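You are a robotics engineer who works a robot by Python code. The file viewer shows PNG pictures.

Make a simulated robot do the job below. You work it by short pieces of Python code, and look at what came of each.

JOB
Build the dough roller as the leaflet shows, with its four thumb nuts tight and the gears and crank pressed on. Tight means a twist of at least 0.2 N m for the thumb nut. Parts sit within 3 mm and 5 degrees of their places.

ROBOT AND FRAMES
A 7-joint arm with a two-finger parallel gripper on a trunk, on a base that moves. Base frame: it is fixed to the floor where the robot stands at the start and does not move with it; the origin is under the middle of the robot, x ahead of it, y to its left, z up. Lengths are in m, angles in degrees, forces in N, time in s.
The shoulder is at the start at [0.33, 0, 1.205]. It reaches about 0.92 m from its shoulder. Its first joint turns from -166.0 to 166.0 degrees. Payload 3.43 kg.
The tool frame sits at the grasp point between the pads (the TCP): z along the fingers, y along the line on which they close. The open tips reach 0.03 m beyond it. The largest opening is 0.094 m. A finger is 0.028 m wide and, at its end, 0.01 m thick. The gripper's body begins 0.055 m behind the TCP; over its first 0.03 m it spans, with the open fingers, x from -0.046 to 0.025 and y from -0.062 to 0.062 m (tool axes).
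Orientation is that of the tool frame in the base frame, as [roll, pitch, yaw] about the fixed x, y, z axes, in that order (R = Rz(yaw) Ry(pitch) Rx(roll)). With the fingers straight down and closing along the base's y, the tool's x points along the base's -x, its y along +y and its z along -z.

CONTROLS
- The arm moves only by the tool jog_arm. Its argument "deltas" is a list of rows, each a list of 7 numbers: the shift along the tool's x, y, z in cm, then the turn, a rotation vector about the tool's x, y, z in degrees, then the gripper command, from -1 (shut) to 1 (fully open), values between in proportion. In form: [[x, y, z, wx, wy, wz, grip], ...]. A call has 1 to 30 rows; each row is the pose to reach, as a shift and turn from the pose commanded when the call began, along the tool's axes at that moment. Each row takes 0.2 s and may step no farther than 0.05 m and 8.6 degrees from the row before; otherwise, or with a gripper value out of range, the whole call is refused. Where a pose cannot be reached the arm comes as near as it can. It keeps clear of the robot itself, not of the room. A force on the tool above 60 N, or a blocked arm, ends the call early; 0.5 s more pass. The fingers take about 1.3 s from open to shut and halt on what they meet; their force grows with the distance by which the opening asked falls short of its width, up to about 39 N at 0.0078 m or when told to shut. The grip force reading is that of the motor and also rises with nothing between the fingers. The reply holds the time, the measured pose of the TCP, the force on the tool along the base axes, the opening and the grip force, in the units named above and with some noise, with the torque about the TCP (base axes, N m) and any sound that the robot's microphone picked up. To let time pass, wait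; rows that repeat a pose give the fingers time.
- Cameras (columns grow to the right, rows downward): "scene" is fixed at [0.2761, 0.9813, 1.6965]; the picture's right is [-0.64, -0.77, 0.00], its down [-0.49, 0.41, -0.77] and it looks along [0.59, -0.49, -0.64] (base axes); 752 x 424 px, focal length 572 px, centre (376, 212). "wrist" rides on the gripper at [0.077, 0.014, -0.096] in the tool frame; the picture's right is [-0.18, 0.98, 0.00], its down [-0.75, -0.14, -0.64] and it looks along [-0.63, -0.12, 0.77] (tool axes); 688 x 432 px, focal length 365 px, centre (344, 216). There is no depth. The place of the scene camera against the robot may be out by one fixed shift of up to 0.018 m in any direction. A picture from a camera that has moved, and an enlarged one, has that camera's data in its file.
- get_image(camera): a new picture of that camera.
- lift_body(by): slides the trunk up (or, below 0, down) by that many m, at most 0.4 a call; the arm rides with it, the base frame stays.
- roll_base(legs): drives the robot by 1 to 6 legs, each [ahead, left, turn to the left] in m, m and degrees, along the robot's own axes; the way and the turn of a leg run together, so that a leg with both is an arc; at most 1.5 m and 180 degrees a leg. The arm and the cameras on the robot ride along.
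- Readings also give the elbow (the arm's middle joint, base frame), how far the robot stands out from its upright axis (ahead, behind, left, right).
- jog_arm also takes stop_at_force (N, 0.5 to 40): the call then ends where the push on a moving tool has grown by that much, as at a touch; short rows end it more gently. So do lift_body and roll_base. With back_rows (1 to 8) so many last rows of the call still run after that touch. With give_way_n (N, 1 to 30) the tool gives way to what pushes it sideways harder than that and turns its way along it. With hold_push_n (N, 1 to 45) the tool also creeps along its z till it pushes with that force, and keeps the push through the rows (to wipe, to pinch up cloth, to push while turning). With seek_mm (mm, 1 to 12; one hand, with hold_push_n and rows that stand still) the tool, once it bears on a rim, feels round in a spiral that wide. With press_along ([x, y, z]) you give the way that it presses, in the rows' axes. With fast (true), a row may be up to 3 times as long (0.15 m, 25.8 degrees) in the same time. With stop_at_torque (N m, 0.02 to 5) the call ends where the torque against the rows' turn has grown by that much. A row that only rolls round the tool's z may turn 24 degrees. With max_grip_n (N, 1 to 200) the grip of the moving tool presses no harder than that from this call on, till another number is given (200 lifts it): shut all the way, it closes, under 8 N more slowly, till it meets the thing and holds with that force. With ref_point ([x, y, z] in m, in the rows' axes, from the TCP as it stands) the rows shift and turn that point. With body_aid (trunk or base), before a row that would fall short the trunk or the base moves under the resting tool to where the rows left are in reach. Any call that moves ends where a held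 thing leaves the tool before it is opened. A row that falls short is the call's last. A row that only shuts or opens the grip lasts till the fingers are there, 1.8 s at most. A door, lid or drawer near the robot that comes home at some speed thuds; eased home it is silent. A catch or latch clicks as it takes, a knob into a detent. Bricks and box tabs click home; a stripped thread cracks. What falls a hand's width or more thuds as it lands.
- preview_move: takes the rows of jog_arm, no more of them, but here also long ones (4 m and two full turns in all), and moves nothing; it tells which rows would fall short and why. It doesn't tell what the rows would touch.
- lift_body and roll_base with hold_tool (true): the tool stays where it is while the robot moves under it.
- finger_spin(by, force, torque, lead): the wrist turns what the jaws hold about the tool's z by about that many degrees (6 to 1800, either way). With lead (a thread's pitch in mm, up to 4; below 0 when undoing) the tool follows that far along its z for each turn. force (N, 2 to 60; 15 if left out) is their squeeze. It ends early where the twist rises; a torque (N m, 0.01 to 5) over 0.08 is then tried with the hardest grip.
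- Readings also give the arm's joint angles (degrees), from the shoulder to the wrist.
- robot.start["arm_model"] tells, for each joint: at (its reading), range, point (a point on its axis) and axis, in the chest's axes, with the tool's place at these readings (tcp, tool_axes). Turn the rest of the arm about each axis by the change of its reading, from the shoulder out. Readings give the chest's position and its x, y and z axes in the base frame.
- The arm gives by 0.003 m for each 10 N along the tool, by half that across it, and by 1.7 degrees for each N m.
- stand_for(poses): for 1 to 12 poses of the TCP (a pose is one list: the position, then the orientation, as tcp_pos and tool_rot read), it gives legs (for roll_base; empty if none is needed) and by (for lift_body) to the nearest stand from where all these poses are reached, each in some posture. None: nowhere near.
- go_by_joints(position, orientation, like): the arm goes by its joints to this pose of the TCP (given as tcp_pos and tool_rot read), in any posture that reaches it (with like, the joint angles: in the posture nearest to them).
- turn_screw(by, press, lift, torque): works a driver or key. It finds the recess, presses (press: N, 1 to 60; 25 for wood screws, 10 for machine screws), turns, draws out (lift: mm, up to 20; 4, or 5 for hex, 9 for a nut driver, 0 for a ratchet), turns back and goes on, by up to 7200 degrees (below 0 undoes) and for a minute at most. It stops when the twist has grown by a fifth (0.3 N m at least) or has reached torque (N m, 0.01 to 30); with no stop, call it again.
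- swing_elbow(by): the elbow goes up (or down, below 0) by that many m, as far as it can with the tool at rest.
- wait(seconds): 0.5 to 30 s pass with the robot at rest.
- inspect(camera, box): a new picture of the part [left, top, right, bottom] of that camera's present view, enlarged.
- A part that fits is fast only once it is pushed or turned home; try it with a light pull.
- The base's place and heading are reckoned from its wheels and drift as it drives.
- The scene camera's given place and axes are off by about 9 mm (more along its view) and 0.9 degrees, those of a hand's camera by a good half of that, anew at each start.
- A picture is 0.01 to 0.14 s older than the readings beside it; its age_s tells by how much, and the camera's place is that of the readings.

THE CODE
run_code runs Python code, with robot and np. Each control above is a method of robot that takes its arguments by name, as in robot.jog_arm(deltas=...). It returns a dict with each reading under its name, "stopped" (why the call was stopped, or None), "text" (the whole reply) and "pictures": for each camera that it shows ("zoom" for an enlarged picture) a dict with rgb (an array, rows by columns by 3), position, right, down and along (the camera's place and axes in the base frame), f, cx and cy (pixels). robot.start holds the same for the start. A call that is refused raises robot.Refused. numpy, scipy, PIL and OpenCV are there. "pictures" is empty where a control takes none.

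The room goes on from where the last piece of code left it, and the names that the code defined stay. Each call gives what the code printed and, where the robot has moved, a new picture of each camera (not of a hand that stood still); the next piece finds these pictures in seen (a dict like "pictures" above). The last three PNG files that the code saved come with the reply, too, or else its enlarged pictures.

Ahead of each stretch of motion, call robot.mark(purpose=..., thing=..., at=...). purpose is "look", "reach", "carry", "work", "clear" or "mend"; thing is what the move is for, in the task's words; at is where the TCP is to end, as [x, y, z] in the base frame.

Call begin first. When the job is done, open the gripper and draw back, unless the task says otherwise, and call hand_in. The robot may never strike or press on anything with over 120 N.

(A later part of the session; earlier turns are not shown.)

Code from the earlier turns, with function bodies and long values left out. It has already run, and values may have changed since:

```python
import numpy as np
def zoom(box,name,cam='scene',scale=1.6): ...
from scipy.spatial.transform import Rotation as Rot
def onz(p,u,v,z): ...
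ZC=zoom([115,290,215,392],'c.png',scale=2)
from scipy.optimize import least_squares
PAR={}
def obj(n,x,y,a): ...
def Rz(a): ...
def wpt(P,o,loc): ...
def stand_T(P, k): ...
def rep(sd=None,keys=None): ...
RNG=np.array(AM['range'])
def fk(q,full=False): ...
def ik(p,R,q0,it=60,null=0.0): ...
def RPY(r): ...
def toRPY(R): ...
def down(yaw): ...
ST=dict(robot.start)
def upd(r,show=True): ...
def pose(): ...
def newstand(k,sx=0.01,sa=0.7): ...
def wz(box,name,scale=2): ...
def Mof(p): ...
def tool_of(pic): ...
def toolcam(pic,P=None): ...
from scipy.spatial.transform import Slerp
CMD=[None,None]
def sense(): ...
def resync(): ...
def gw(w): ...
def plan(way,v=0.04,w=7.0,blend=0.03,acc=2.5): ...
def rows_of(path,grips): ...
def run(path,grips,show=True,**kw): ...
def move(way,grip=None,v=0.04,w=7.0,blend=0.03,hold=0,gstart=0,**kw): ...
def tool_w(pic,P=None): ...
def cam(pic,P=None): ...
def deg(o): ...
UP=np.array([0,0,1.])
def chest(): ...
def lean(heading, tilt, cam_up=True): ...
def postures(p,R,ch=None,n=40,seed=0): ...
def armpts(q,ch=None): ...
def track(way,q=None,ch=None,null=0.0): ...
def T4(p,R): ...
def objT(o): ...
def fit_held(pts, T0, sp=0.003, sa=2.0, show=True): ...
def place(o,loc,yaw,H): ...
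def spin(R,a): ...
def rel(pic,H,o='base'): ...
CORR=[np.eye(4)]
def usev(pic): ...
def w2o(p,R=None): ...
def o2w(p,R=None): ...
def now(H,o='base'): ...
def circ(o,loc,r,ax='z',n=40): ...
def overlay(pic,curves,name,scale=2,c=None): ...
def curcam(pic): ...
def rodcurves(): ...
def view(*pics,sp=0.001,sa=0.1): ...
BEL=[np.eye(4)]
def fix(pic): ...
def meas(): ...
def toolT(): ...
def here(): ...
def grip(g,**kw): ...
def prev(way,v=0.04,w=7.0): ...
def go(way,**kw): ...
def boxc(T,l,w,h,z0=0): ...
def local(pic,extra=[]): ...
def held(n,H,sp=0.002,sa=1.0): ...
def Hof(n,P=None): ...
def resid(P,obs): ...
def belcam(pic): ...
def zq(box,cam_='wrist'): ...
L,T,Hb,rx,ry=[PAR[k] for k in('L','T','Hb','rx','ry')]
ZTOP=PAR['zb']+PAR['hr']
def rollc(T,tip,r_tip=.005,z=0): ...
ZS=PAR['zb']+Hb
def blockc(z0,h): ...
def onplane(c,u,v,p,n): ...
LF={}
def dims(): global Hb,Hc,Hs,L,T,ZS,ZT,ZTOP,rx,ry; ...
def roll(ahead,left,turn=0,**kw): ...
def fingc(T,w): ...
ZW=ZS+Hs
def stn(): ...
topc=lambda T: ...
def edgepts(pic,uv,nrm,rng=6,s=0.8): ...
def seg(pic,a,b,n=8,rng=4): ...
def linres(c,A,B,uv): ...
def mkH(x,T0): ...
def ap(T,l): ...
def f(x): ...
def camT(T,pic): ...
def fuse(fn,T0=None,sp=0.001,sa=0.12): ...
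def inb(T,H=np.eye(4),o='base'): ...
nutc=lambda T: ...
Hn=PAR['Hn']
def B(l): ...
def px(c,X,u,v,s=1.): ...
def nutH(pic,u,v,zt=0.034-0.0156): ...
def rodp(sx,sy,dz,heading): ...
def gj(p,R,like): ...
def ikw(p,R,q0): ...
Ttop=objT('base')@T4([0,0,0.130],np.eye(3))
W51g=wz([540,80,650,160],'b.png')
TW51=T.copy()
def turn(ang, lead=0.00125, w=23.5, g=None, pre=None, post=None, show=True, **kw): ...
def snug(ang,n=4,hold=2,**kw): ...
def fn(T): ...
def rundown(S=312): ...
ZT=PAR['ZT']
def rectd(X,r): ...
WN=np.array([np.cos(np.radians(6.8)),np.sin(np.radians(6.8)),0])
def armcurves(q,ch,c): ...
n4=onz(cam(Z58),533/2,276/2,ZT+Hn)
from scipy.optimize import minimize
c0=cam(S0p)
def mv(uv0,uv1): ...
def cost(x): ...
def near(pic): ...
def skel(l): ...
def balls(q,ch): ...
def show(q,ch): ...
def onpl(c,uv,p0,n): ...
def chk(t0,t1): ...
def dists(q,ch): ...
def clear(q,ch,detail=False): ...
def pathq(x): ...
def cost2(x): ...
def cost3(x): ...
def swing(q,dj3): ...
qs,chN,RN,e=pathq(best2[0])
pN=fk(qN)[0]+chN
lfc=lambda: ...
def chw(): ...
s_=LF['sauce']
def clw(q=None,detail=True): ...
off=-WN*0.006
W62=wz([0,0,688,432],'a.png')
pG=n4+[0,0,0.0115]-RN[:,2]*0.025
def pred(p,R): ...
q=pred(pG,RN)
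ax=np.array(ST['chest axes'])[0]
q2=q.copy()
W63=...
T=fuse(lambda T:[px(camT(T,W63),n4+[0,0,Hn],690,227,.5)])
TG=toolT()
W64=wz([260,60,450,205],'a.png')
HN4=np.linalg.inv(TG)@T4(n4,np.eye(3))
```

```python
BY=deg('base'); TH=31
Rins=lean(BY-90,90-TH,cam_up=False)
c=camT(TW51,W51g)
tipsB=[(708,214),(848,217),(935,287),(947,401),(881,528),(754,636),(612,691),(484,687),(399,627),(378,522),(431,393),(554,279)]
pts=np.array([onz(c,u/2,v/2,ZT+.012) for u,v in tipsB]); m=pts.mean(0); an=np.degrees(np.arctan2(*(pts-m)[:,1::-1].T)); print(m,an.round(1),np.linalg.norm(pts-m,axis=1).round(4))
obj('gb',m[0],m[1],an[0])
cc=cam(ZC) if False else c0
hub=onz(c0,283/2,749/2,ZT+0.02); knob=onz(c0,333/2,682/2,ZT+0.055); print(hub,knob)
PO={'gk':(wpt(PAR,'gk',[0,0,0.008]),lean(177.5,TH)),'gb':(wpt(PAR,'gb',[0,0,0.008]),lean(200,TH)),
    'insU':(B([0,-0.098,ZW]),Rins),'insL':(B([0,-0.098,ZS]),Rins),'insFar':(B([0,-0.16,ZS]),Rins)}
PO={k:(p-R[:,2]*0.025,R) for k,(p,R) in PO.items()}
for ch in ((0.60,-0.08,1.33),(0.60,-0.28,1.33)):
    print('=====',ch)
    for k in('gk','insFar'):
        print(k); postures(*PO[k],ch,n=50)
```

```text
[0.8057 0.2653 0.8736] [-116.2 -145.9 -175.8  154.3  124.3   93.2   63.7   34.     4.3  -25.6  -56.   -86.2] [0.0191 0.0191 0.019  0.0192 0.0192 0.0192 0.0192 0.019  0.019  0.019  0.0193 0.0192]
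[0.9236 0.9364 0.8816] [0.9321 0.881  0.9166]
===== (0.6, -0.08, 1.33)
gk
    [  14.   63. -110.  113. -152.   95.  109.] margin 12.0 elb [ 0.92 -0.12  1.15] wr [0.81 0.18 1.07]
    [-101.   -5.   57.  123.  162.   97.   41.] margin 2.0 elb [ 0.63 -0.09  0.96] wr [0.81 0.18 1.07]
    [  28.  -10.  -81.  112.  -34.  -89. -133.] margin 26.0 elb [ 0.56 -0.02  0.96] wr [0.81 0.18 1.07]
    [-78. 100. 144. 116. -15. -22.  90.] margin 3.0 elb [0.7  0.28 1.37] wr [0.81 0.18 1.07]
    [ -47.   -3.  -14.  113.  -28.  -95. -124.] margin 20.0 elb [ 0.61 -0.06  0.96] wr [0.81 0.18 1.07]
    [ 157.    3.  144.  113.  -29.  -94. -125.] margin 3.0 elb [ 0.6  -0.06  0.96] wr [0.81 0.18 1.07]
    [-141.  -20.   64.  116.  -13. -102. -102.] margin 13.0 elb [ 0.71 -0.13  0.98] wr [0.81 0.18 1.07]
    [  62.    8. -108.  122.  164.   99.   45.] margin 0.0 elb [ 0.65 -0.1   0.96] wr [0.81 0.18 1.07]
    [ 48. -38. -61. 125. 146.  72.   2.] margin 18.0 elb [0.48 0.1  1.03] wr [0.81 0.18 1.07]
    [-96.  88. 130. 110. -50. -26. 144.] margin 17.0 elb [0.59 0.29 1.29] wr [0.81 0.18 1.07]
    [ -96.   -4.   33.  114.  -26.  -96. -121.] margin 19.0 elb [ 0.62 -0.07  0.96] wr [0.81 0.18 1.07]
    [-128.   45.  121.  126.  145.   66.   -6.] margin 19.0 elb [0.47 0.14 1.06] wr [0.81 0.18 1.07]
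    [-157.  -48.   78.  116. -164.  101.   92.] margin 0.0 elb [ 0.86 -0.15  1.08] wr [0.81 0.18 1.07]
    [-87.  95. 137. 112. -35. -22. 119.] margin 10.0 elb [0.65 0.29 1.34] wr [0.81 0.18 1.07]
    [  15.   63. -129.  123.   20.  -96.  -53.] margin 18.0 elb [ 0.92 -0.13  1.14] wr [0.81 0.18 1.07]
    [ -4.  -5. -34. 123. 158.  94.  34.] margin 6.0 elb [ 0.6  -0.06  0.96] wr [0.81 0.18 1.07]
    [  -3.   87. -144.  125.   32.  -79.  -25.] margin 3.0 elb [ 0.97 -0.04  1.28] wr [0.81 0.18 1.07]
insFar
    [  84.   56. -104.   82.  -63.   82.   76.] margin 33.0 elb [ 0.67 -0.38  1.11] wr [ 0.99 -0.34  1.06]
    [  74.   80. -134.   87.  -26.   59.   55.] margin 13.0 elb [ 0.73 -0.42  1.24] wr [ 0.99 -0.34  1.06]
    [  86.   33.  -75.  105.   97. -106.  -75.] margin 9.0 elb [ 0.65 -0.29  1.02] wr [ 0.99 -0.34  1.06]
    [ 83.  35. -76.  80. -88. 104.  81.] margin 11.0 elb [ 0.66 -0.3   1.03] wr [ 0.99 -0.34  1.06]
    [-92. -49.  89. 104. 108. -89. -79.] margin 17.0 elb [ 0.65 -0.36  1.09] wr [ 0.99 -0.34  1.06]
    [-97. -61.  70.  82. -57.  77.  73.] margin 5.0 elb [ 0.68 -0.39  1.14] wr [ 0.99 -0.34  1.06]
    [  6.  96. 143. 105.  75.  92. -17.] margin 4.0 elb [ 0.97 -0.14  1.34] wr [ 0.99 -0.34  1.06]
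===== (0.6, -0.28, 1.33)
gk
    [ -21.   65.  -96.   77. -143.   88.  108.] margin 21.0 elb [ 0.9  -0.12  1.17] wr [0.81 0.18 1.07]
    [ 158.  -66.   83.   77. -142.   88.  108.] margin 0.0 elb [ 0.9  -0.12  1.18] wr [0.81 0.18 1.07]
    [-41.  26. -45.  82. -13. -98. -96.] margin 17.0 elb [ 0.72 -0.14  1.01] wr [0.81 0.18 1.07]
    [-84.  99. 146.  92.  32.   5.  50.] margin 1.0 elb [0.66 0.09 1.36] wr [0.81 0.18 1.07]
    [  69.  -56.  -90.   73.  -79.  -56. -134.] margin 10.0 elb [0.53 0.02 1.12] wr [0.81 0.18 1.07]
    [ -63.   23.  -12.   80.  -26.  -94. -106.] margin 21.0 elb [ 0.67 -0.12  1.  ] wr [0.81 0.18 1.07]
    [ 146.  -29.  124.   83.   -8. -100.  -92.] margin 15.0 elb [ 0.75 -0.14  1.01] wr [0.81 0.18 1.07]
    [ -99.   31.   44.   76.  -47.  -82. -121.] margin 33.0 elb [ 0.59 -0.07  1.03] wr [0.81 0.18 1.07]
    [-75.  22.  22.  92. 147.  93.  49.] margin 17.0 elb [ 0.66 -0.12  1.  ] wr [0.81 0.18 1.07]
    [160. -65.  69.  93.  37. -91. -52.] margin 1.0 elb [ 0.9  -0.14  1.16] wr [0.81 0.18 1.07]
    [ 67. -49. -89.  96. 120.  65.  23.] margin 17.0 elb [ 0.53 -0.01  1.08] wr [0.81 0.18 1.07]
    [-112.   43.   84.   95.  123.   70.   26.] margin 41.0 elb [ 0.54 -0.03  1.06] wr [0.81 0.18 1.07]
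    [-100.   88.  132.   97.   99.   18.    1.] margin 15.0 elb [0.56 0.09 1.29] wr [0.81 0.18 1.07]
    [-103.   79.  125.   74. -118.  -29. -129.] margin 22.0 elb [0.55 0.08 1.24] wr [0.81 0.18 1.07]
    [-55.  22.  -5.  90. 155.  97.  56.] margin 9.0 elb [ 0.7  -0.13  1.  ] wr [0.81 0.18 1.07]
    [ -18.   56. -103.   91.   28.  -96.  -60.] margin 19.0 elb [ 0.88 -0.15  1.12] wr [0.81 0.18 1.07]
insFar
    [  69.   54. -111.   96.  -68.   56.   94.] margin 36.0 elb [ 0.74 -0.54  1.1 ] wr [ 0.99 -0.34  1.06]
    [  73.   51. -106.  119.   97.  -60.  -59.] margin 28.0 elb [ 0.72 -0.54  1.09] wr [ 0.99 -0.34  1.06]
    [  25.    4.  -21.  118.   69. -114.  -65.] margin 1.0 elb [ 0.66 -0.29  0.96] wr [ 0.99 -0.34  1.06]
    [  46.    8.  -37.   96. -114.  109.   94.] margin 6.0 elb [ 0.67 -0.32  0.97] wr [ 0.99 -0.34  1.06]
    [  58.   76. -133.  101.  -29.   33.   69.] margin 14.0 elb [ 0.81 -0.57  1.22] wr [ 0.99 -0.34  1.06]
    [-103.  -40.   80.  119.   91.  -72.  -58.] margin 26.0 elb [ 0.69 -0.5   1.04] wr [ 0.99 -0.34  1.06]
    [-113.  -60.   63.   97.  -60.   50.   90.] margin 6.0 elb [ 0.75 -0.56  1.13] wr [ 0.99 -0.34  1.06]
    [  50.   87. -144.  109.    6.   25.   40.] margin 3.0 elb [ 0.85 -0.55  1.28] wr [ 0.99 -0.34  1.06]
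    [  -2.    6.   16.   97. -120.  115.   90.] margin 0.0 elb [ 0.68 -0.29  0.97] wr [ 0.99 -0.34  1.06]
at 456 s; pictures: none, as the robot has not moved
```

```python
def poses(TH,lk=177.5,lb=200):
    Rins=lean(BY-90,90-TH,cam_up=False)
    P={'gk':(wpt(PAR,'gk',[0,0,0.008]),lean(lk,TH)),'gb':(wpt(PAR,'gb',[0,0,0.008]),lean(lb,TH)),'insU':(B([0,-0.098,ZW]),Rins),'insL':(B([0,-0.098,ZS]),Rins),'insFar':(B([0,-0.15,ZS]),Rins)}
    return {k:(p-R[:,2]*0.025,R) for k,(p,R) in P.items()}
def fam(p,R,ch,j3s,wr):
    for j3 in j3s:
        best=None
        for j7 in(-120,0,120):
            az=-np.degrees(np.arctan2(p[1]-ch[1],p[0]-ch[0]))
            q0=np.array([az-np.sign(j3)*40,70,j3,95,(-80 if j3>0 else 80) if wr<0 else (100 if j3>0 else -100),80*wr,j7],float)
            def f(x):
                a,b=fk(x)[:2]; return np.r_[(a+ch-p)*1000,np.degrees(Rot.from_matrix(b@R.T).as_rotvec()),x[2]-j3]
            s=least_squares(f,q0,max_nfev=40)
            if s.cost<0.5 and s.x[5]*wr>0: best=s.x; break
        if best is not None:
            q=(best+180)%360-180; A=armpts(q,ch); print('   ',q.round(),'m',np.minimum(q-RNG[:,0],RNG[:,1]-q).min().round(),'el',A['el'].round(2),'f6',A['f6'].round(2),'wr',A['wr'].round(2))
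for TH_,ch,j3s in((45,(0.60,-0.12,1.33),(105,125)),(31,(0.60,-0.05,1.36),(-105,-125)),(35,(0.66,0.0,1.38),(-105,-125))):
    P=poses(TH_); print('=====',TH_,ch)
    for k in('gk','gb','insU','insFar'):
        print(k)
        for wr in(-1,1): fam(*P[k],np.array(ch),j3s,wr)
```

```text
===== 45 (0.6, -0.12, 1.33)
gk
    [-138.   38.  105.  102.  -64.  -53. -139.] m 26.0 el [0.46 0.06 1.03] f6 [0.74 0.23 1.  ] wr [0.77 0.18 1.03]
    [-115.   72.  125.  101.  -72.  -17. -168.] m 4.0 el [0.48 0.21 1.19] f6 [0.76 0.25 1.02] wr [0.77 0.18 1.03]
    [-131.   53.  125.  120.  140.   40.   -2.] m 22.0 el [0.44 0.11 1.09] f6 [0.76 0.12 1.03] wr [0.77 0.18 1.03]
gb
    [-164.   32.  105.  104.  -59.  -58. -139.] m -0.0 el [ 0.43 -0.03  1.01] f6 [0.61 0.24 1.  ] wr [0.65 0.21 1.03]
    [-135.   73.  125.  104.  -59.  -17.  176.] m -4.0 el [0.38 0.15 1.2 ] f6 [0.63 0.27 1.04] wr [0.65 0.21 1.03]
    [-156.   48.  125.  122.  142.   44.    0.] m 8.0 el [0.37 0.01 1.07] f6 [0.68 0.15 1.03] wr [0.65 0.21 1.03]
insU
    [ -38.   73.  105.  105.  -59. -124. -165.] m -9.0 el [0.9  0.07 1.21] f6 [ 1.04 -0.22  1.15] wr [ 0.98 -0.24  1.14]
    [ -27.   93.  125.  103.  -80. -100. -175.] m -3.0 el [0.94 0.02 1.33] f6 [ 1.04 -0.23  1.14] wr [ 0.98 -0.24  1.14]
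    [-46.  53. 105. 124. 132. 144.   6.] m -29.0 el [0.83 0.06 1.1 ] f6 [ 0.92 -0.25  1.13] wr [ 0.98 -0.24  1.14]
    [-32.  91. 125. 127.  99. 105. -16.] m 10.0 el [0.93 0.05 1.31] f6 [ 0.92 -0.24  1.15] wr [ 0.98 -0.24  1.14]
insFar
    [ -30.   69.  105.   97.  -58. -123. -168.] m -8.0 el [0.92 0.02 1.19] f6 [ 1.05 -0.28  1.11] wr [ 0.99 -0.29  1.1 ]
    [ -19.   88.  125.   95.  -81. -100. -176.] m -4.0 el [ 0.96 -0.03  1.29] f6 [ 1.05 -0.28  1.1 ] wr [ 0.99 -0.29  1.1 ]
    [-37.  53. 105. 116. 129. 140.  -0.] m -25.0 el [0.85 0.02 1.1 ] f6 [ 0.92 -0.3   1.1 ] wr [ 0.99 -0.29  1.1 ]
    [-24.  86. 125. 119.  99. 105. -18.] m 10.0 el [ 0.95 -0.    1.28] f6 [ 0.92 -0.29  1.12] wr [ 0.99 -0.29  1.1 ]
===== 31 (0.6, -0.05, 1.36)
gk
    [  42.   33. -106.  118. -178.   98.   72.] m -14.0 el [ 0.77 -0.15  1.04] f6 [0.86 0.16 1.1 ] wr [0.81 0.18 1.07]
    [   6.   76. -125.  111. -145.   82.  127.] m 19.0 el [ 0.96 -0.06  1.25] f6 [0.86 0.22 1.09] wr [0.81 0.18 1.07]
gb
    [ -14.   74. -125.  115. -148.   85.  127.] m 16.0 el [0.93 0.06 1.24] f6 [0.72 0.28 1.09] wr [0.69 0.22 1.07]
insU
    [  84.   64. -105.  109.  119.  -68.  -82.] m 38.0 el [ 0.67 -0.38  1.19] f6 [ 0.97 -0.24  1.15] wr [ 0.98 -0.28  1.09]
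    [  68.   89. -125.  103.  156.  -49. -109.] m 8.0 el [ 0.77 -0.38  1.33] f6 [ 1.   -0.24  1.14] wr [ 0.98 -0.28  1.09]
    [  85.   55. -105.   87.  -65.   79.   80.] m 36.0 el [ 0.66 -0.34  1.14] f6 [ 0.98 -0.31  1.04] wr [ 0.98 -0.28  1.09]
    [  78.   73. -125.   90.  -40.   61.   67.] m 22.0 el [ 0.7  -0.38  1.23] f6 [ 0.96 -0.31  1.04] wr [ 0.98 -0.28  1.09]
insFar
    [  83.   64. -105.   97.  122.  -74.  -92.] m 41.0 el [ 0.68 -0.37  1.19] f6 [ 0.99 -0.29  1.11] wr [ 0.99 -0.33  1.06]
    [  70.   84. -125.   92.  153.  -58. -114.] m 11.0 el [ 0.76 -0.38  1.3 ] f6 [ 1.01 -0.29  1.11] wr [ 0.99 -0.33  1.06]
    [  83.   55. -105.   75.  -63.   83.   70.] m 32.0 el [ 0.67 -0.34  1.14] f6 [ 0.97 -0.36  1.01] wr [ 0.99 -0.33  1.06]
    [  78.   70. -125.   78.  -39.   68.   59.] m 22.0 el [ 0.7  -0.38  1.21] f6 [ 0.96 -0.36  1.01] wr [ 0.99 -0.33  1.06]
===== 35 (0.66, 0.0, 1.38)
gk
    [  37.   49. -125.  125. -176.   98.  101.] m -12.0 el [ 0.89 -0.14  1.12] f6 [0.85 0.19 1.09] wr [0.8  0.18 1.06]
gb
insU
    [  99.   58. -105.  114.  109.  -81.  -82.] m 33.0 el [ 0.65 -0.31  1.17] f6 [ 0.97 -0.23  1.16] wr [ 0.98 -0.27  1.1 ]
    [  81.   86. -125.  110.  140.  -51. -104.] m 22.0 el [ 0.75 -0.36  1.33] f6 [ 0.99 -0.23  1.16] wr [ 0.98 -0.27  1.1 ]
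    [  98.   51. -105.   91.  -75.   88.   78.] m 27.0 el [ 0.65 -0.29  1.14] f6 [ 0.97 -0.3   1.05] wr [ 0.98 -0.27  1.1 ]
    [  90.   71. -125.   93.  -52.   66.   67.] m 22.0 el [ 0.69 -0.35  1.24] f6 [ 0.96 -0.3   1.06] wr [ 0.98 -0.27  1.1 ]
insFar
    [  96.   59. -105.  102.  112.  -82.  -93.] m 33.0 el [ 0.66 -0.32  1.18] f6 [ 0.99 -0.28  1.12] wr [ 0.99 -0.32  1.07]
    [  81.   82. -125.   98.  141.  -60. -111.] m 22.0 el [ 0.74 -0.36  1.31] f6 [ 1.01 -0.28  1.12] wr [ 0.99 -0.32  1.07]
    [  95.   53. -105.   78.  -72.   89.   67.] m 26.0 el [ 0.67 -0.29  1.15] f6 [ 0.97 -0.36  1.02] wr [ 0.99 -0.32  1.07]
    [  89.   69. -125.   81.  -49.   72.   58.] m 22.0 el [ 0.7  -0.34  1.23] f6 [ 0.96 -0.35  1.03] wr [ 0.99 -0.32  1.07]
at 456 s; pictures: none, as the robot has not moved
```

```python
def sidelean(heading,toward,tilt):
    h=np.array([np.cos(np.radians(toward)),np.sin(np.radians(toward)),0]); return Rot.from_rotvec(np.cross(UP,h)*np.radians(tilt)).as_matrix()@down(heading)
def poses2(TH):
    Rins=lean(BY-90,90-TH,cam_up=True)
    P={'gk':(wpt(PAR,'gk',[0,0,0.006]),lean(87.5,TH,False)),'gb':(wpt(PAR,'gb',[0,0,0.006]),lean(109,TH,False)),'insU':(B([0,-0.098,ZW]),Rins),'insFar':(B([0,-0.15,ZS]),Rins),
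       'rod':(B([-rx,-ry,0.15]),down(240)),'ramp2':(wpt(PAR,'ramp2',[-0.02,0,0.03]),down(8)),'rampB':(B([0.075,0,0.05]),sidelean(97,7,20)),'rampF':(B([-0.075,0,0.05]),sidelean(97,187,20))}
    return {k:(p-R[:,2]*0.025,R) for k,(p,R) in P.items()}
for TH_,ch,j3s in((12,(0.58,0.0,1.30),(-85,-105,)),(12,(0.60,-0.1,1.33),(-85,-105,))):
    P=poses2(TH_); print('=====',TH_,ch)
    for k in P:
        print(k); fam(*P[k],np.array(ch),j3s,-1)
```

```text
===== 12 (0.58, 0.0, 1.3)
gk
    [  26.   29.  -85.  116.   28. -127.  164.] m -12.0 el [ 0.76 -0.05  0.98] f6 [0.87 0.24 1.09] wr [0.93 0.22 1.09]
    [  29.   56. -105.  120.   55. -107. -173.] m -1.0 el [ 0.86 -0.11  1.08] f6 [0.87 0.22 1.09] wr [0.93 0.22 1.09]
gb
    [   9.   17.  -85.  121.   14. -132.  154.] m -17.0 el [0.7  0.02 0.95] f6 [0.73 0.32 1.09] wr [0.79 0.31 1.09]
    [  13.   43. -105.  127.   45. -119. -176.] m -4.0 el [ 0.83 -0.02  1.02] f6 [0.73 0.29 1.09] wr [0.79 0.31 1.09]
insU
    [ 84.  52. -85.  92. 130. -93.  95.] m 22.0 el [ 0.65 -0.29  1.08] f6 [ 0.98 -0.29  1.08] wr [ 0.99 -0.3   1.02]
    [  78.   72. -105.   89.  152.  -79.   77.] m 12.0 el [ 0.69 -0.34  1.18] f6 [ 1.   -0.29  1.08] wr [ 0.99 -0.3   1.02]
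insFar
    [ 80.  55. -85.  77. 132. -99.  85.] m 16.0 el [ 0.67 -0.29  1.09] f6 [ 1.   -0.34  1.05] wr [ 0.99 -0.35  0.99]
    [  75.   70. -105.   74.  152.  -89.   71.] m 12.0 el [ 0.7  -0.32  1.16] f6 [ 1.01 -0.34  1.05] wr [ 0.99 -0.35  0.99]
rod
    [  73.   54.  -85.  143.   70. -121.    3.] m -6.0 el [ 0.71 -0.28  1.09] f6 [ 0.87 -0.04  1.24] wr [ 0.93 -0.07  1.24]
    [  71.   94. -105.  143.   80.  -78.   12.] m 4.0 el [ 0.73 -0.34  1.32] f6 [ 0.87 -0.05  1.24] wr [ 0.93 -0.07  1.24]
ramp2
    [   3.   44.  -85.  112.   47. -109.  -88.] m 6.0 el [0.84 0.02 1.04] f6 [0.82 0.34 1.12] wr [0.88 0.35 1.12]
    [   4.   70. -105.  114.   65.  -86.  -74.] m 29.0 el [0.93 0.01 1.16] f6 [0.82 0.33 1.12] wr [0.88 0.35 1.12]
rampB
    [  42.   57.  -85.  103.   75. -114.  144.] m 1.0 el [ 0.84 -0.18  1.1 ] f6 [1.05 0.07 1.15] wr [1.1  0.04 1.13]
    [  41.   79. -105.  103.   93.  -89.  146.] m 26.0 el [ 0.88 -0.21  1.22] f6 [1.05 0.07 1.15] wr [1.1  0.04 1.13]
rampF
===== 12 (0.6, -0.1, 1.33)
gk
    [   9.   36.  -85.  106.   38. -117.  179.] m -7.0 el [ 0.83 -0.1   1.03] f6 [0.87 0.23 1.09] wr [0.93 0.22 1.09]
    [  10.   60. -105.  108.   60.  -99. -164.] m 8.0 el [ 0.92 -0.12  1.13] f6 [0.87 0.21 1.1 ] wr [0.93 0.22 1.09]
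gb
    [ -11.   34.  -85.  107.   35. -119.  177.] m -5.0 el [ 0.8  -0.02  1.02] f6 [0.73 0.29 1.09] wr [0.79 0.31 1.09]
    [  -9.   58. -105.  110.   58. -101. -164.] m 8.0 el [ 0.9  -0.01  1.12] f6 [0.74 0.27 1.1 ] wr [0.79 0.31 1.09]
insU
    [ 88.  33. -85. 105. 113. -94. 105.] m 21.0 el [ 0.64 -0.31  1.02] f6 [ 0.97 -0.29  1.08] wr [ 0.99 -0.3   1.02]
    [  81.   61. -105.  103.  138.  -69.   88.] m 26.0 el [ 0.69 -0.41  1.14] f6 [ 0.99 -0.29  1.08] wr [ 0.99 -0.3   1.02]
insFar
    [ 86.  39. -85.  94. 118. -95.  95.] m 20.0 el [ 0.66 -0.33  1.05] f6 [ 0.99 -0.34  1.05] wr [ 0.99 -0.35  0.99]
    [  80.   61. -105.   90.  140.  -77.   79.] m 24.0 el [ 0.69 -0.41  1.14] f6 [ 1.   -0.34  1.05] wr [ 0.99 -0.35  0.99]
rod
    [  58.   36.  -85.  145.   53. -134.    8.] m -19.0 el [ 0.75 -0.27  1.03] f6 [ 0.87 -0.04  1.24] wr [ 0.93 -0.07  1.24]
    [  59.   78. -105.  146.   71.  -92.   28.] m 1.0 el [ 0.82 -0.39  1.24] f6 [ 0.86 -0.06  1.24] wr [ 0.93 -0.07  1.24]
ramp2
    [-15.  52. -85.  95.  52. -97. -83.] m 18.0 el [0.88 0.01 1.11] f6 [0.82 0.34 1.12] wr [0.88 0.35 1.12]
    [ -14.   71. -105.   97.   69.  -78.  -72.] m 37.0 el [0.93 0.02 1.2 ] f6 [0.82 0.32 1.12] wr [0.88 0.35 1.12]
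rampB
    [  31.   53.  -85.  101.   72. -111.  152.] m 4.0 el [ 0.87 -0.22  1.11] f6 [1.04 0.06 1.15] wr [1.1  0.04 1.13]
    [  30.   75. -105.  101.   90.  -87.  156.] m 16.0 el [ 0.93 -0.25  1.22] f6 [1.04 0.06 1.15] wr [1.1  0.04 1.13]
rampF
at 456 s; pictures: none, as the robot has not moved
```

```python
robot.mark(purpose='carry',thing='thumb nut',at=[float(x) for x in B([-rx,-ry,0.1425+0.036])])
off=-WN*0.005
r=go([(pG+off+[0,0,0.06],RN),(pG+off+[0,0,0.28],RN),(pG-WN*0.03+[0,0,0.295],RN)],v=0.025,blend=0.015); print(clw())
assert not r.get('stopped') and here()[0][2]>1.18
d=CORR[0][:3,:3].T@(np.array([0.55,-0.08,1.4])-chw()); print(d)
CP=CORR[0].copy(); r=roll(float(d[0]),float(d[1])); CORR[0]=CP; BEL[0]=meas()
print(chw(),here())
W65=wz([0,0,688,432],'a.png'); W65a=wz([260,60,450,205],'b.png')
```

```text
t 459.7 p [1.3369, -0.0806, 1.1935] rot [175.5, 7.3, 139.0] F [0.7, -0.1, 0.1] T [-0.01, -0.01, 0.04] w 0.0257 gf 18.4 q [-26.8, 105.1, 111.1, 75.3, -105.5, -67.3, -4.0] elb [1.0941, 0.1623, 1.4806]
["joints allow a turn about the tool's z of: [170.0, -170.0]"]
  cam-tool [ 1.3383 -0.08    1.1936] [175.49   7.4  139.16] err mm [-0.4 -1.2  0.8] deg [-0.09  0.23 -0.13]
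{'sauce': ('fing', 0.057), 'dough': ('cam', 0.206), 'prop': ('fing', 0.123), 'wall': ('fore', 0.036)}
[-0.2053 -0.1112  0.0065]
t 461.9 p [1.1346, -0.1942, 1.1923] rot [175.4, 7.2, 138.8] F [0.9, 0.4, -1.4] T [0.0, -0.02, 0.01] w 0.0257 gf 18.4 q [-26.8, 105.0, 111.1, 75.2, -105.5, -67.3, -3.9] elb [0.8932, 0.0501, 1.4755]
chest [0.5523, -0.0785, 1.3935] [0.2219, -0.0755, -0.3] [0.979, 0.45, 0.348, 0.345]
[ 0.5531 -0.08    1.3935] (array([ 1.1348, -0.2011,  1.1928]), array([[-0.7399,  0.6563,  0.1477],
       [ 0.6606,  0.7504, -0.0253],
       [-0.1274,  0.0788, -0.9887]]))
at 462 s; pictures: scene, wrist, a.png, b.png
```

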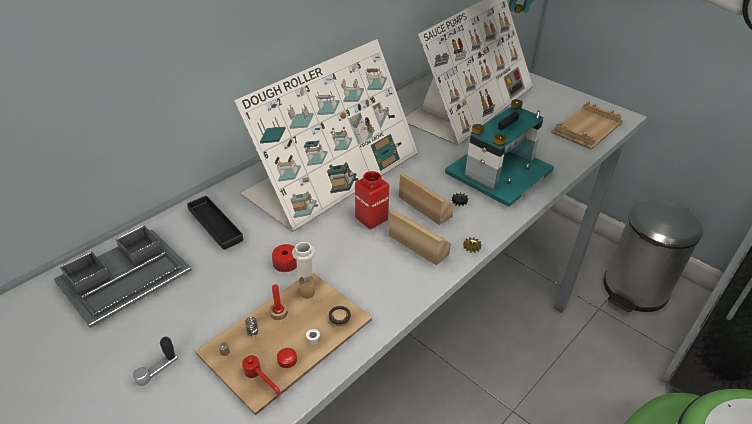

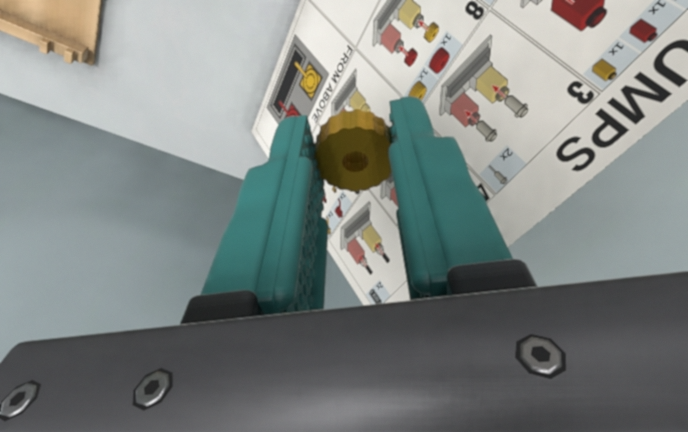

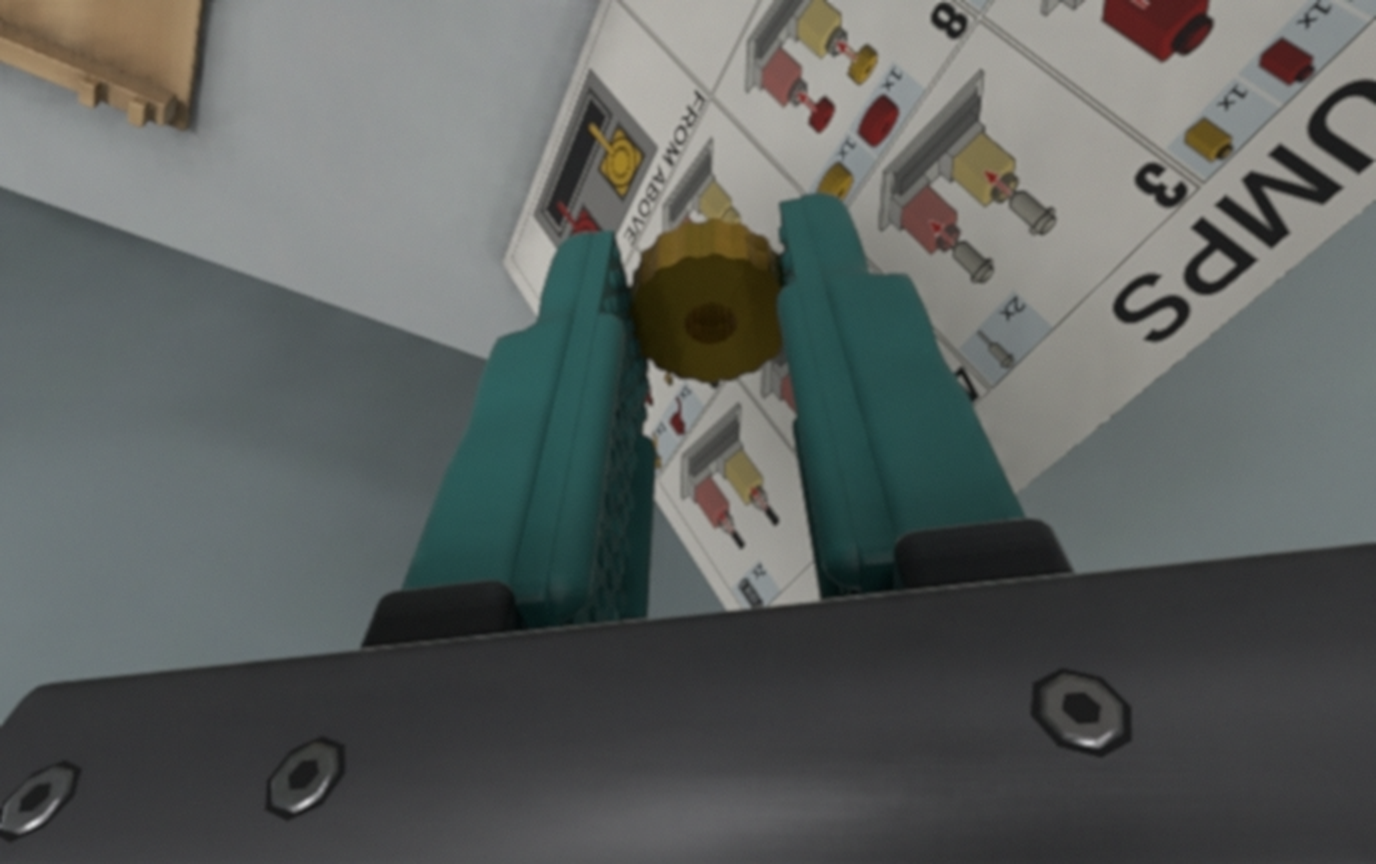

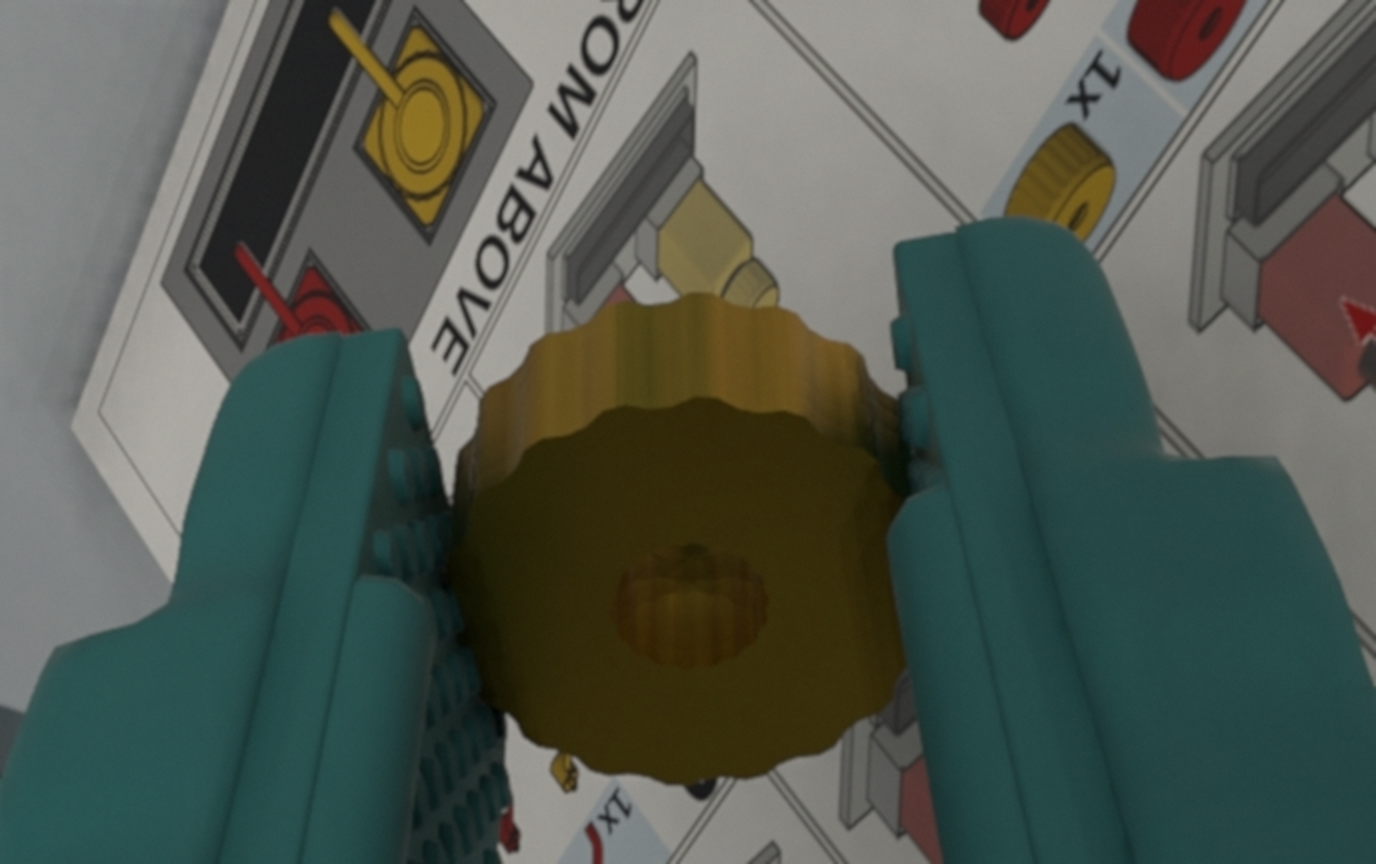

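```python
Rr_=0.0138; L=lambda a,z:[Rr_*np.cos(np.radians(a)),Rr_*np.sin(np.radians(a)),z]
T0=T4([0.001,0,0.036],Rot.from_euler('y',7.5,degrees=True).as_matrix()@np.diag([1.,-1,-1])@Rz(np.radians(-12)))
print(HN4.round(4))
pts=[(W64,L(0,Hn),700,396),(W64,L(180,Hn),680,785),(W64,[0,0,Hn],690,606),(W64,L(0,0.0056),700,292),(W64,L(20,Hn),620,404),(W64,L(-20,Hn),783,411),(W64,L(160,Hn),610,774),(W64,L(-160,Hn),753,777),(W64,L(20,.0056),620,299),(W64,L(-20,.0056),781,306)]
HN4=fit_held(pts,T0,sa=4.0); print(HN4.round(4))
def nut4(dz,heading):
    ax=HN4[:3,2]; R=down(heading); a=R@ax; R=Rot.from_rotvec(np.cross(a,UP)/np.linalg.norm(np.cross(a,UP))*np.arccos(a@UP)).as_matrix()@R
    return B([-rx,-ry,ZTOP+dz])-R@HN4[:3,3],R
for h in(40,60): print(h); fam(*nut4(0.0,h),chw(),(-95,-105,-115),-1)
```

```text
[[-0.745   0.6541 -0.1309  0.0015]
 [ 0.6494  0.756   0.0819 -0.0009]
 [ 0.1526 -0.024  -0.988   0.0364]
 [ 0.      0.      0.      1.    ]]
held: shift mm [-1.2  0.4  1.4] deg [-2.18 -1.22 -0.29] res [ 0.8 -1.4  0.2 -0.7  0.1 -0.9  0.4  0.7 -4.5  0.2  3.9 -0.6 -3.1 -1.3  2.6 -0.6 -2.3  2.7  2.   1.7]
[[ 0.9734  0.2013 -0.1094 -0.0002]
 [ 0.1984 -0.9794 -0.0371  0.0004]
 [-0.1146  0.0144 -0.9933  0.0374]
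 [ 0.      0.      0.      1.    ]]
40
    [  58.   55.  -95.  130.   65. -112. -150.] m 3.0 el [ 0.75 -0.32  1.18] f6 [ 0.89 -0.03  1.26] wr [ 0.95 -0.06  1.26]
    [  56.   74. -105.  130.   74.  -93. -143.] m 17.0 el [ 0.78 -0.35  1.28] f6 [ 0.89 -0.04  1.26] wr [ 0.95 -0.06  1.26]
    [  50.   91. -115.  131.   80.  -74. -139.] m 16.0 el [ 0.82 -0.34  1.38] f6 [ 0.89 -0.04  1.26] wr [ 0.95 -0.06  1.26]
60
    [  57.   54.  -95.  130.   62. -115. -170.] m -0.0 el [ 0.74 -0.31  1.17] f6 [ 0.89 -0.03  1.26] wr [ 0.95 -0.05  1.26]
    [  55.   73. -105.  131.   71.  -96. -162.] m 10.0 el [ 0.78 -0.35  1.27] f6 [ 0.89 -0.03  1.26] wr [ 0.95 -0.05  1.26]
    [  50.   90. -115.  131.   77.  -77. -157.] m 15.0 el [ 0.82 -0.34  1.38] f6 [ 0.88 -0.04  1.26] wr [ 0.95 -0.05  1.26]
at 462 s; pictures: none, as the robot has not moved
```

```python
pts=[(W64,L(0,Hn),700,396),(W64,L(180,Hn),680,785),(W64,[0,0,Hn],690,606),(W64,L(0,0.0056),700,292),(W64,L(18,Hn),620,404),(W64,L(-18,Hn),783,411),(W64,L(162,Hn),610,774),(W64,L(-162,Hn),753,777),(W64,L(18,.0056),620,299),(W64,L(-18,.0056),781,306)]
HN4=fit_held(pts,T0,sp=0.001,sa=1.5); print(HN4.round(4))
pa,Ra=nut4(0.06,50)
qa=ikw(pa,Ra,[52,86,-108,130,76,-84,-150])
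r=gj(pa,Ra,qa)
print(here(),chw())
W66=wz([0,0,688,432],'a.png')
overlay(W66,rodcurves()+topc(Ttop),'b.png',c=belcam(W66))
```

```text
held: shift mm [-0.2  0.5  0. ] deg [-2.41  0.03 -0.33] res [ 0.7  0.2  0.2 -0.4  0.   0.2  0.4 -0.4 -0.8  0.6  0.2 -0.6  0.3  0.1 -0.9  0.6  1.2  0.5 -1.4 -0.8]
[[ 0.9709  0.2005 -0.1311  0.0008]
 [ 0.1968 -0.9796 -0.0409  0.0005]
 [-0.1366  0.0139 -0.9905  0.036 ]
 [ 0.      0.      0.      1.    ]]
[  52.   89. -103.  133.   86.  -87. -149.] 0.0 {'sh': array([ 0.55, -0.08,  1.39]), 'el': array([ 0.81, -0.35,  1.38]), 'f0': array([ 0.86, -0.25,  1.35]), 'f6': array([ 0.89, -0.03,  1.32]), 'wr': array([ 0.95, -0.04,  1.32]), 'tcp': array([ 0.93, -0.06,  1.11])}
Traceback (most recent call last):
  File "code158", line 5, in <module>
    r=gj(pa,Ra,qa)
  File "code116", line 3, in gj
    r=upd(robot.go_by_joints(position=[float(x) for x in po],orientation=[float(x) for x in toRPY(Ro)],like=[float(x) for x in like])); sense(); BEL[0]=meas(); return r
          ~~~~~~~~~~~~~~~~~~^^^^^^^^^^^^^^^^^^^^^^^^^^^^^^^^^^^^^^^^^^^^^^^^^^^^^^^^^^^^^^^^^^^^^^^^^^^^^^^^^^^^^^^^^^^^^^^^^^^^^^^^^
Refused: it found no way there; nothing moved
at 462 s; pictures: scene, wrist
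```

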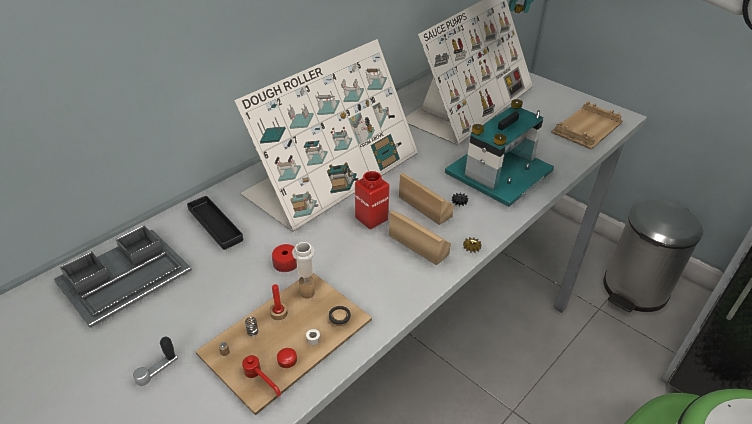

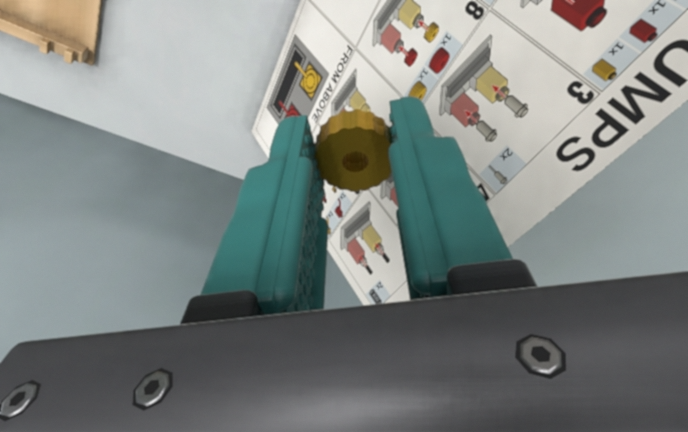

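```python
qc=np.array(ST['joint angles']); chh=chw()
def hop(q0,q1,n=15,pr=False):
    P=np.array([fk(q0+(q1-q0)*t)[0] for t in np.linspace(0,1,n)])+chh; a,b=P[0],P[-1]; d=b-a
    t=np.clip((P-a)@d/(d@d),0,1); dev=np.linalg.norm(P-a-t[:,None]*d,axis=1).max(); sink=min(a[2],b[2])-P[:,2].min()
    cl=min(clear(q0+(q1-q0)*t,chh) for t in np.linspace(0,1,n)); low=min(min(x[2]-r for _,x,r in balls(q0+(q1-q0)*t,chh)) for t in np.linspace(0,1,n))
    tilt=max(np.degrees(np.arccos(-fk(q0+(q1-q0)*t)[1][2,2])) for t in np.linspace(0,1,n)); L=np.linalg.norm(np.diff(P,axis=0),axis=1).sum()
    if pr: print('dev %.3f sink %.3f clear %.3f low %.3f tilt %.0f len %.2f'%(dev,sink,cl,low,tilt,L),b.round(3))
    return dev,sink,cl,low,tilt,L
def cM(x):
    M=x*100; h=[hop(qc,M,7),hop(M,qa,7)]
    return sum(v[5]+5*max(0,v[0]-0.12)+10*max(0,v[1]-0.02)+10*max(0,0.08-v[2])+10*max(0,1.06-v[3])+0.004*v[4] for v in h)+0.01*np.maximum(0,15-np.minimum(M-RNG[:,0],RNG[:,1]-M)).sum()+1e-5*(M[6]+76)**2
x0=np.array([15,55,0,60,-5,-98,-76.])/100
s=minimize(cM,x0,method='Nelder-Mead',options=dict(maxfev=500,adaptive=True,initial_simplex=np.vstack([x0,x0+np.eye(7)*0.08]))); M=s.x*100; print(M.round(),s.fun)
hop(qc,M,pr=True); hop(M,qa,pr=True); hop(qc,qa,pr=True); print({k:v.round(2) for k,v in armpts(M,chh).items()},fk(M)[1][:,2])
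```

```text
[   6.   87.   -8.   41.    9. -115.  -71.] 1.6577400695368834
dev 0.123 sink 0.000 clear 0.127 low 1.160 tilt 41 len 0.49 [ 1.25  -0.185  1.379]
dev 0.122 sink 0.000 clear 0.138 low 1.082 tilt 42 len 0.70 [ 0.931 -0.06   1.113]
dev 0.737 sink 0.000 clear 0.127 low 1.082 tilt 124 len 2.06 [ 0.931 -0.06   1.113]
{'sh': array([ 0.55, -0.08,  1.39]), 'el': array([ 0.92, -0.11,  1.41]), 'f0': array([ 1.03, -0.12,  1.44]), 'f6': array([ 1.21, -0.12,  1.58]), 'wr': array([ 1.21, -0.18,  1.58]), 'tcp': array([ 1.25, -0.19,  1.38])} [ 0.2012 -0.0261 -0.9792]
at 462 s; pictures: none, as the robot has not moved
```

```python
def cM(x):
    M=x*100; h=[hop(qc,M,9),hop(M,qa,9)]
    return sum(v[5]+5*max(0,v[0]-0.15)+10*max(0,v[1]-0.02)+10*max(0,0.08-v[2])+10*max(0,1.06-v[3])+0.004*v[4] for v in h)+0.1*np.maximum(0,8-np.minimum(M-RNG[:,0],RNG[:,1]-M)).sum()+1e-5*(M[6]+76)**2
outs=[]
for x0 in([15,55,0,55,-5,-102,-76.],[25,45,-20,70,15,-104,-90.],[5,65,20,45,-20,-104,-60.]):
    x0=np.array(x0)/100
    s=minimize(cM,x0,method='Nelder-Mead',options=dict(maxfev=600,adaptive=True,initial_simplex=np.vstack([x0,x0+np.eye(7)*0.05]))); M=s.x*100; print(M.round(),s.fun); outs.append(M)
    hop(qc,M,pr=True); hop(M,qa,pr=True); print({k:v.round(2) for k,v in armpts(M,chh).items()},fk(M)[1][:,2])
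```

```text
[   3.   81.  -10.   41.   -1. -107.  -61.] 1.5608209451620778
dev 0.150 sink 0.000 clear 0.127 low 1.160 tilt 41 len 0.50 [ 1.275 -0.179  1.333]
dev 0.151 sink 0.000 clear 0.113 low 1.082 tilt 46 len 0.72 [ 0.931 -0.06   1.113]
{'sh': array([ 0.55, -0.08,  1.39]), 'el': array([ 0.93, -0.09,  1.37]), 'f0': array([ 1.03, -0.09,  1.4 ]), 'f6': array([ 1.22, -0.08,  1.51]), 'wr': array([ 1.22, -0.14,  1.53]), 'tcp': array([ 1.27, -0.18,  1.33])} [ 0.2568 -0.1937 -0.9468]
[  -1.   79.  -14.   36.  -17. -107.  -75.] 1.5536086715480182
dev 0.150 sink 0.000 clear 0.127 low 1.160 tilt 38 len 0.49 [ 1.263 -0.179  1.32 ]
dev 0.152 sink 0.000 clear 0.109 low 1.082 tilt 49 len 0.72 [ 0.931 -0.06   1.113]
{'sh': array([ 0.55, -0.08,  1.39]), 'el': array([ 0.92, -0.07,  1.36]), 'f0': array([ 1.04, -0.06,  1.37]), 'f6': array([ 1.24, -0.02,  1.47]), 'wr': array([ 1.23, -0.08,  1.5 ]), 'tcp': array([ 1.26, -0.18,  1.32])} [ 0.1573 -0.4864 -0.8595]
[   2.   80.  -13.   40.   -8. -107.  -50.] 1.5630096180550541
dev 0.150 sink 0.000 clear 0.127 low 1.160 tilt 40 len 0.50 [ 1.269 -0.186  1.329]
dev 0.150 sink 0.000 clear 0.112 low 1.082 tilt 47 len 0.72 [ 0.931 -0.06   1.113]
{'sh': array([ 0.55, -0.08,  1.39]), 'el': array([ 0.92, -0.08,  1.37]), 'f0': array([ 1.03, -0.08,  1.39]), 'f6': array([ 1.23, -0.05,  1.49]), 'wr': array([ 1.23, -0.11,  1.52]), 'tcp': array([ 1.27, -0.19,  1.33])} [ 0.214  -0.3527 -0.9109]
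at 462 s; pictures: none, as the robot has not moved
```

```python
M=np.array([2,80,-13,40,-8,-106,-62.]); hop(qc,M,pr=True); hop(M,qa,pr=True)
def gjq(q):
    p,R=fk(q)[:2]; ax=np.array(ST['chest axes']).T
    r=upd(robot.go_by_joints(position=[float(x) for x in chest()+ax@p],orientation=[float(x) for x in toRPY(ax@R)],like=[float(x) for x in q])); sense(); BEL[0]=meas(); return r
r=gjq(M)
r=gj(pa,Ra,qa)
print(here(),chw())
W66=wz([0,0,688,432],'a.png')
overlay(W66,rodcurves()+topc(Ttop),'b.png',c=belcam(W66))
```

```text
dev 0.153 sink 0.000 clear 0.127 low 1.160 tilt 40 len 0.51 [ 1.273 -0.185  1.328]
dev 0.152 sink 0.000 clear 0.110 low 1.082 tilt 48 len 0.72 [ 0.931 -0.06   1.113]
Traceback (most recent call last):
  File "code161", line 5, in <module>
    r=gjq(M)
  File "code161", line 4, in gjq
    r=upd(robot.go_by_joints(position=[float(x) for x in chest()+ax@p],orientation=[float(x) for x in toRPY(ax@R)],like=[float(x) for x in q])); sense(); BEL[0]=meas(); return r
          ~~~~~~~~~~~~~~~~~~^^^^^^^^^^^^^^^^^^^^^^^^^^^^^^^^^^^^^^^^^^^^^^^^^^^^^^^^^^^^^^^^^^^^^^^^^^^^^^^^^^^^^^^^^^^^^^^^^^^^^^^^^^^^^^^^^^
Refused: it found no way there; nothing moved
at 462 s; pictures: scene, wrist
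```

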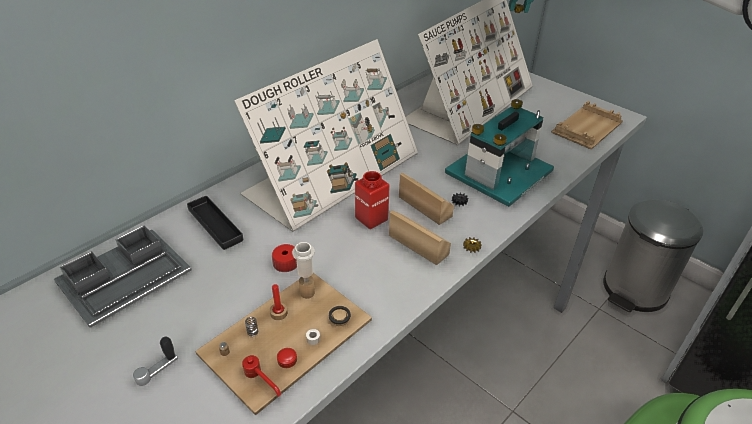

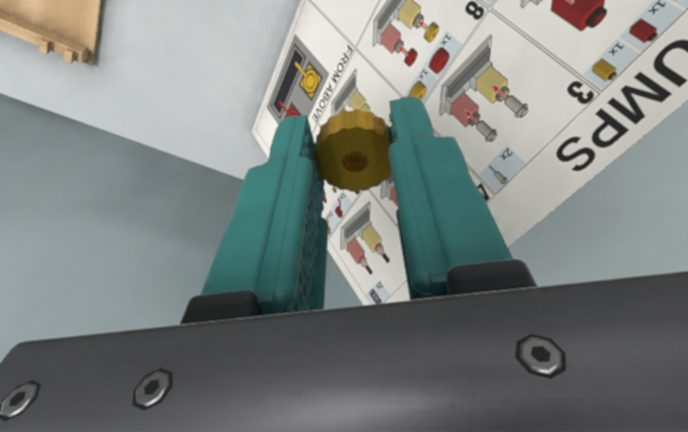

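```python
def hop2(q0,q1,n=11):
    ts=np.linspace(0,1,n); F=[fk(q0+(q1-q0)*t) for t in ts]; P=np.array([f[0] for f in F])+chh
    dev=np.linalg.norm(P-P[0]-ts[:,None]*(P[-1]-P[0]),axis=1).max(); sink=min(P[0,2],P[-1,2])-P[:,2].min()
    return dev,sink,np.linalg.norm(np.diff(P,axis=0),axis=1).sum(),max(np.degrees(np.arccos(-f[1][2,2])) for f in F)
print(hop2(qc,M),hop2(M,qa))
def cM2(x):
    Q=[qc,x[:7]*100,x[7:]*100,qa]; c=0
    for a,b in zip(Q[:-1],Q[1:]):
        d,s,L,t=hop2(a,b,6); c+=L+4*max(0,d-0.07)+10*max(0,s-.015)+0.002*t+2e-6*((b-a)**2).sum()
    for m in Q[1:3]:
        c+=0.1*np.maximum(0,14-np.minimum(m-RNG[:,0],RNG[:,1]-m)).sum()+10*max(0,0.09-clear(m,chh))+10*max(0,1.12-(fk(m)[0]+chh)[2])
    return c
x0=np.array([-10,68,45,50,-40,-97,-40, 25,66,-45,55,35,-98,-95.])/100
s=minimize(cM2,x0,method='Powell',options=dict(maxfev=5000,xtol=1e-3,ftol=1e-4)); Q=[qc,s.x[:7]*100,s.x[7:]*100,qa]; print(s.fun)
for a,b in zip(Q[:-1],Q[1:]): print(b.round(),np.round(hop2(a,b),3)); hop(a,b,pr=True)
```

```text
(np.float64(0.2098415981597262), np.float64(0.0), np.float64(0.504651850882066), np.float64(40.229293248453644)) (np.float64(0.2746609357885047), np.float64(0.0), np.float64(0.7153999091440624), np.float64(47.60289929285677))
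1.140740299897004
[ -18.   80.   56.   28.  -84. -101.  -52.] [ 0.073  0.     0.18  28.342]
dev 0.068 sink 0.000 clear 0.090 low 1.160 tilt 28 len 0.18 [ 1.206 -0.148  1.21 ]
[  27.   84.  -68.   24.  130. -101. -101.] [ 0.073  0.     0.165 62.289]
dev 0.071 sink 0.000 clear 0.073 low 1.175 tilt 62 len 0.17 [ 1.206 -0.134  1.218]
[  52.   89. -103.  133.   86.  -87. -149.] [ 0.063  0.     0.309 62.289]
dev 0.020 sink 0.000 clear 0.090 low 1.082 tilt 62 len 0.31 [ 0.931 -0.06   1.113]
at 462 s; pictures: none, as the robot has not moved
```

```python
def mkcost(k,dm):
    def c_(x):
        Q=[qc]+[x[7*i:7*i+7]*100 for i in range(k)]+[qa]; c=0
        for a,b in zip(Q[:-1],Q[1:]):
            d,s,L,t=hop2(a,b,6); c+=L+6*max(0,d-dm)+10*max(0,s-.015)+0.002*t+0.01*max(0,t-35)+2e-6*((b-a)**2).sum()
        for m in Q[1:-1]:
            c+=0.1*np.maximum(0,12-np.minimum(m-RNG[:,0],RNG[:,1]-m)).sum()+10*max(0,0.08-clear(m,chh))+10*max(0,1.12-(fk(m)[0]+chh)[2])
        return c
    return c_
sols=[]
for k,dm,x0 in((1,0.15,[5,75,0,20,0,-98,-70]),(1,0.15,[20,80,-50,20,60,-98,-100]),(2,0.09,[-18,80,56,28,-70,-100,-40,22,80,-60,26,70,-100,-101])):
    s=minimize(mkcost(k,dm),np.array(x0)/100,method='Powell',options=dict(maxfev=4000,xtol=1e-3,ftol=1e-4)); Q=[qc]+[s.x[7*i:7*i+7]*100 for i in range(k)]+[qa]; print(k,s.fun); sols.append(Q)
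    for a,b in zip(Q[:-1],Q[1:]): print(b.round(),np.round(hop2(a,b),3)); hop(a,b,pr=True)
```

```text
1 2.6093100466158576
[  14.   71.  -12.   53.   44. -103.  -76.] [ 0.253  0.     0.595 54.046]
dev 0.238 sink 0.000 clear 0.099 low 1.160 tilt 54 len 0.60 [ 1.277 -0.138  1.261]
[  52.   89. -103.  133.   86.  -87. -149.] [ 0.211  0.     0.595 35.061]
dev 0.143 sink 0.000 clear 0.108 low 1.082 tilt 35 len 0.60 [ 0.931 -0.06   1.113]
1 2.6090260357579407
[  14.   72.  -12.   52.   45. -103.  -76.] [ 0.253  0.     0.598 54.689]
dev 0.232 sink 0.000 clear 0.098 low 1.160 tilt 55 len 0.60 [ 1.279 -0.14   1.272]
[  52.   89. -103.  133.   86.  -87. -149.] [ 0.209  0.     0.593 35.   ]
dev 0.137 sink 0.000 clear 0.116 low 1.082 tilt 35 len 0.59 [ 0.931 -0.06   1.113]
2 1.048584537683236
[ -11.   82.   49.   28.  -70. -103.  -52.] [ 0.087  0.     0.202 19.96 ]
dev 0.063 sink 0.000 clear 0.103 low 1.160 tilt 20 len 0.20 [ 1.213 -0.186  1.227]
[  27.   84.  -63.   36.   98. -103. -101.] [ 0.092  0.     0.198 33.078]
dev 0.086 sink 0.000 clear 0.080 low 1.183 tilt 33 len 0.20 [ 1.214 -0.167  1.213]
[  52.   89. -103.  133.   86.  -87. -149.] [ 0.092  0.     0.344 33.078]
dev 0.036 sink 0.000 clear 0.080 low 1.082 tilt 33 len 0.34 [ 0.931 -0.06   1.113]
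at 462 s; pictures: none, as the robot has not moved
```

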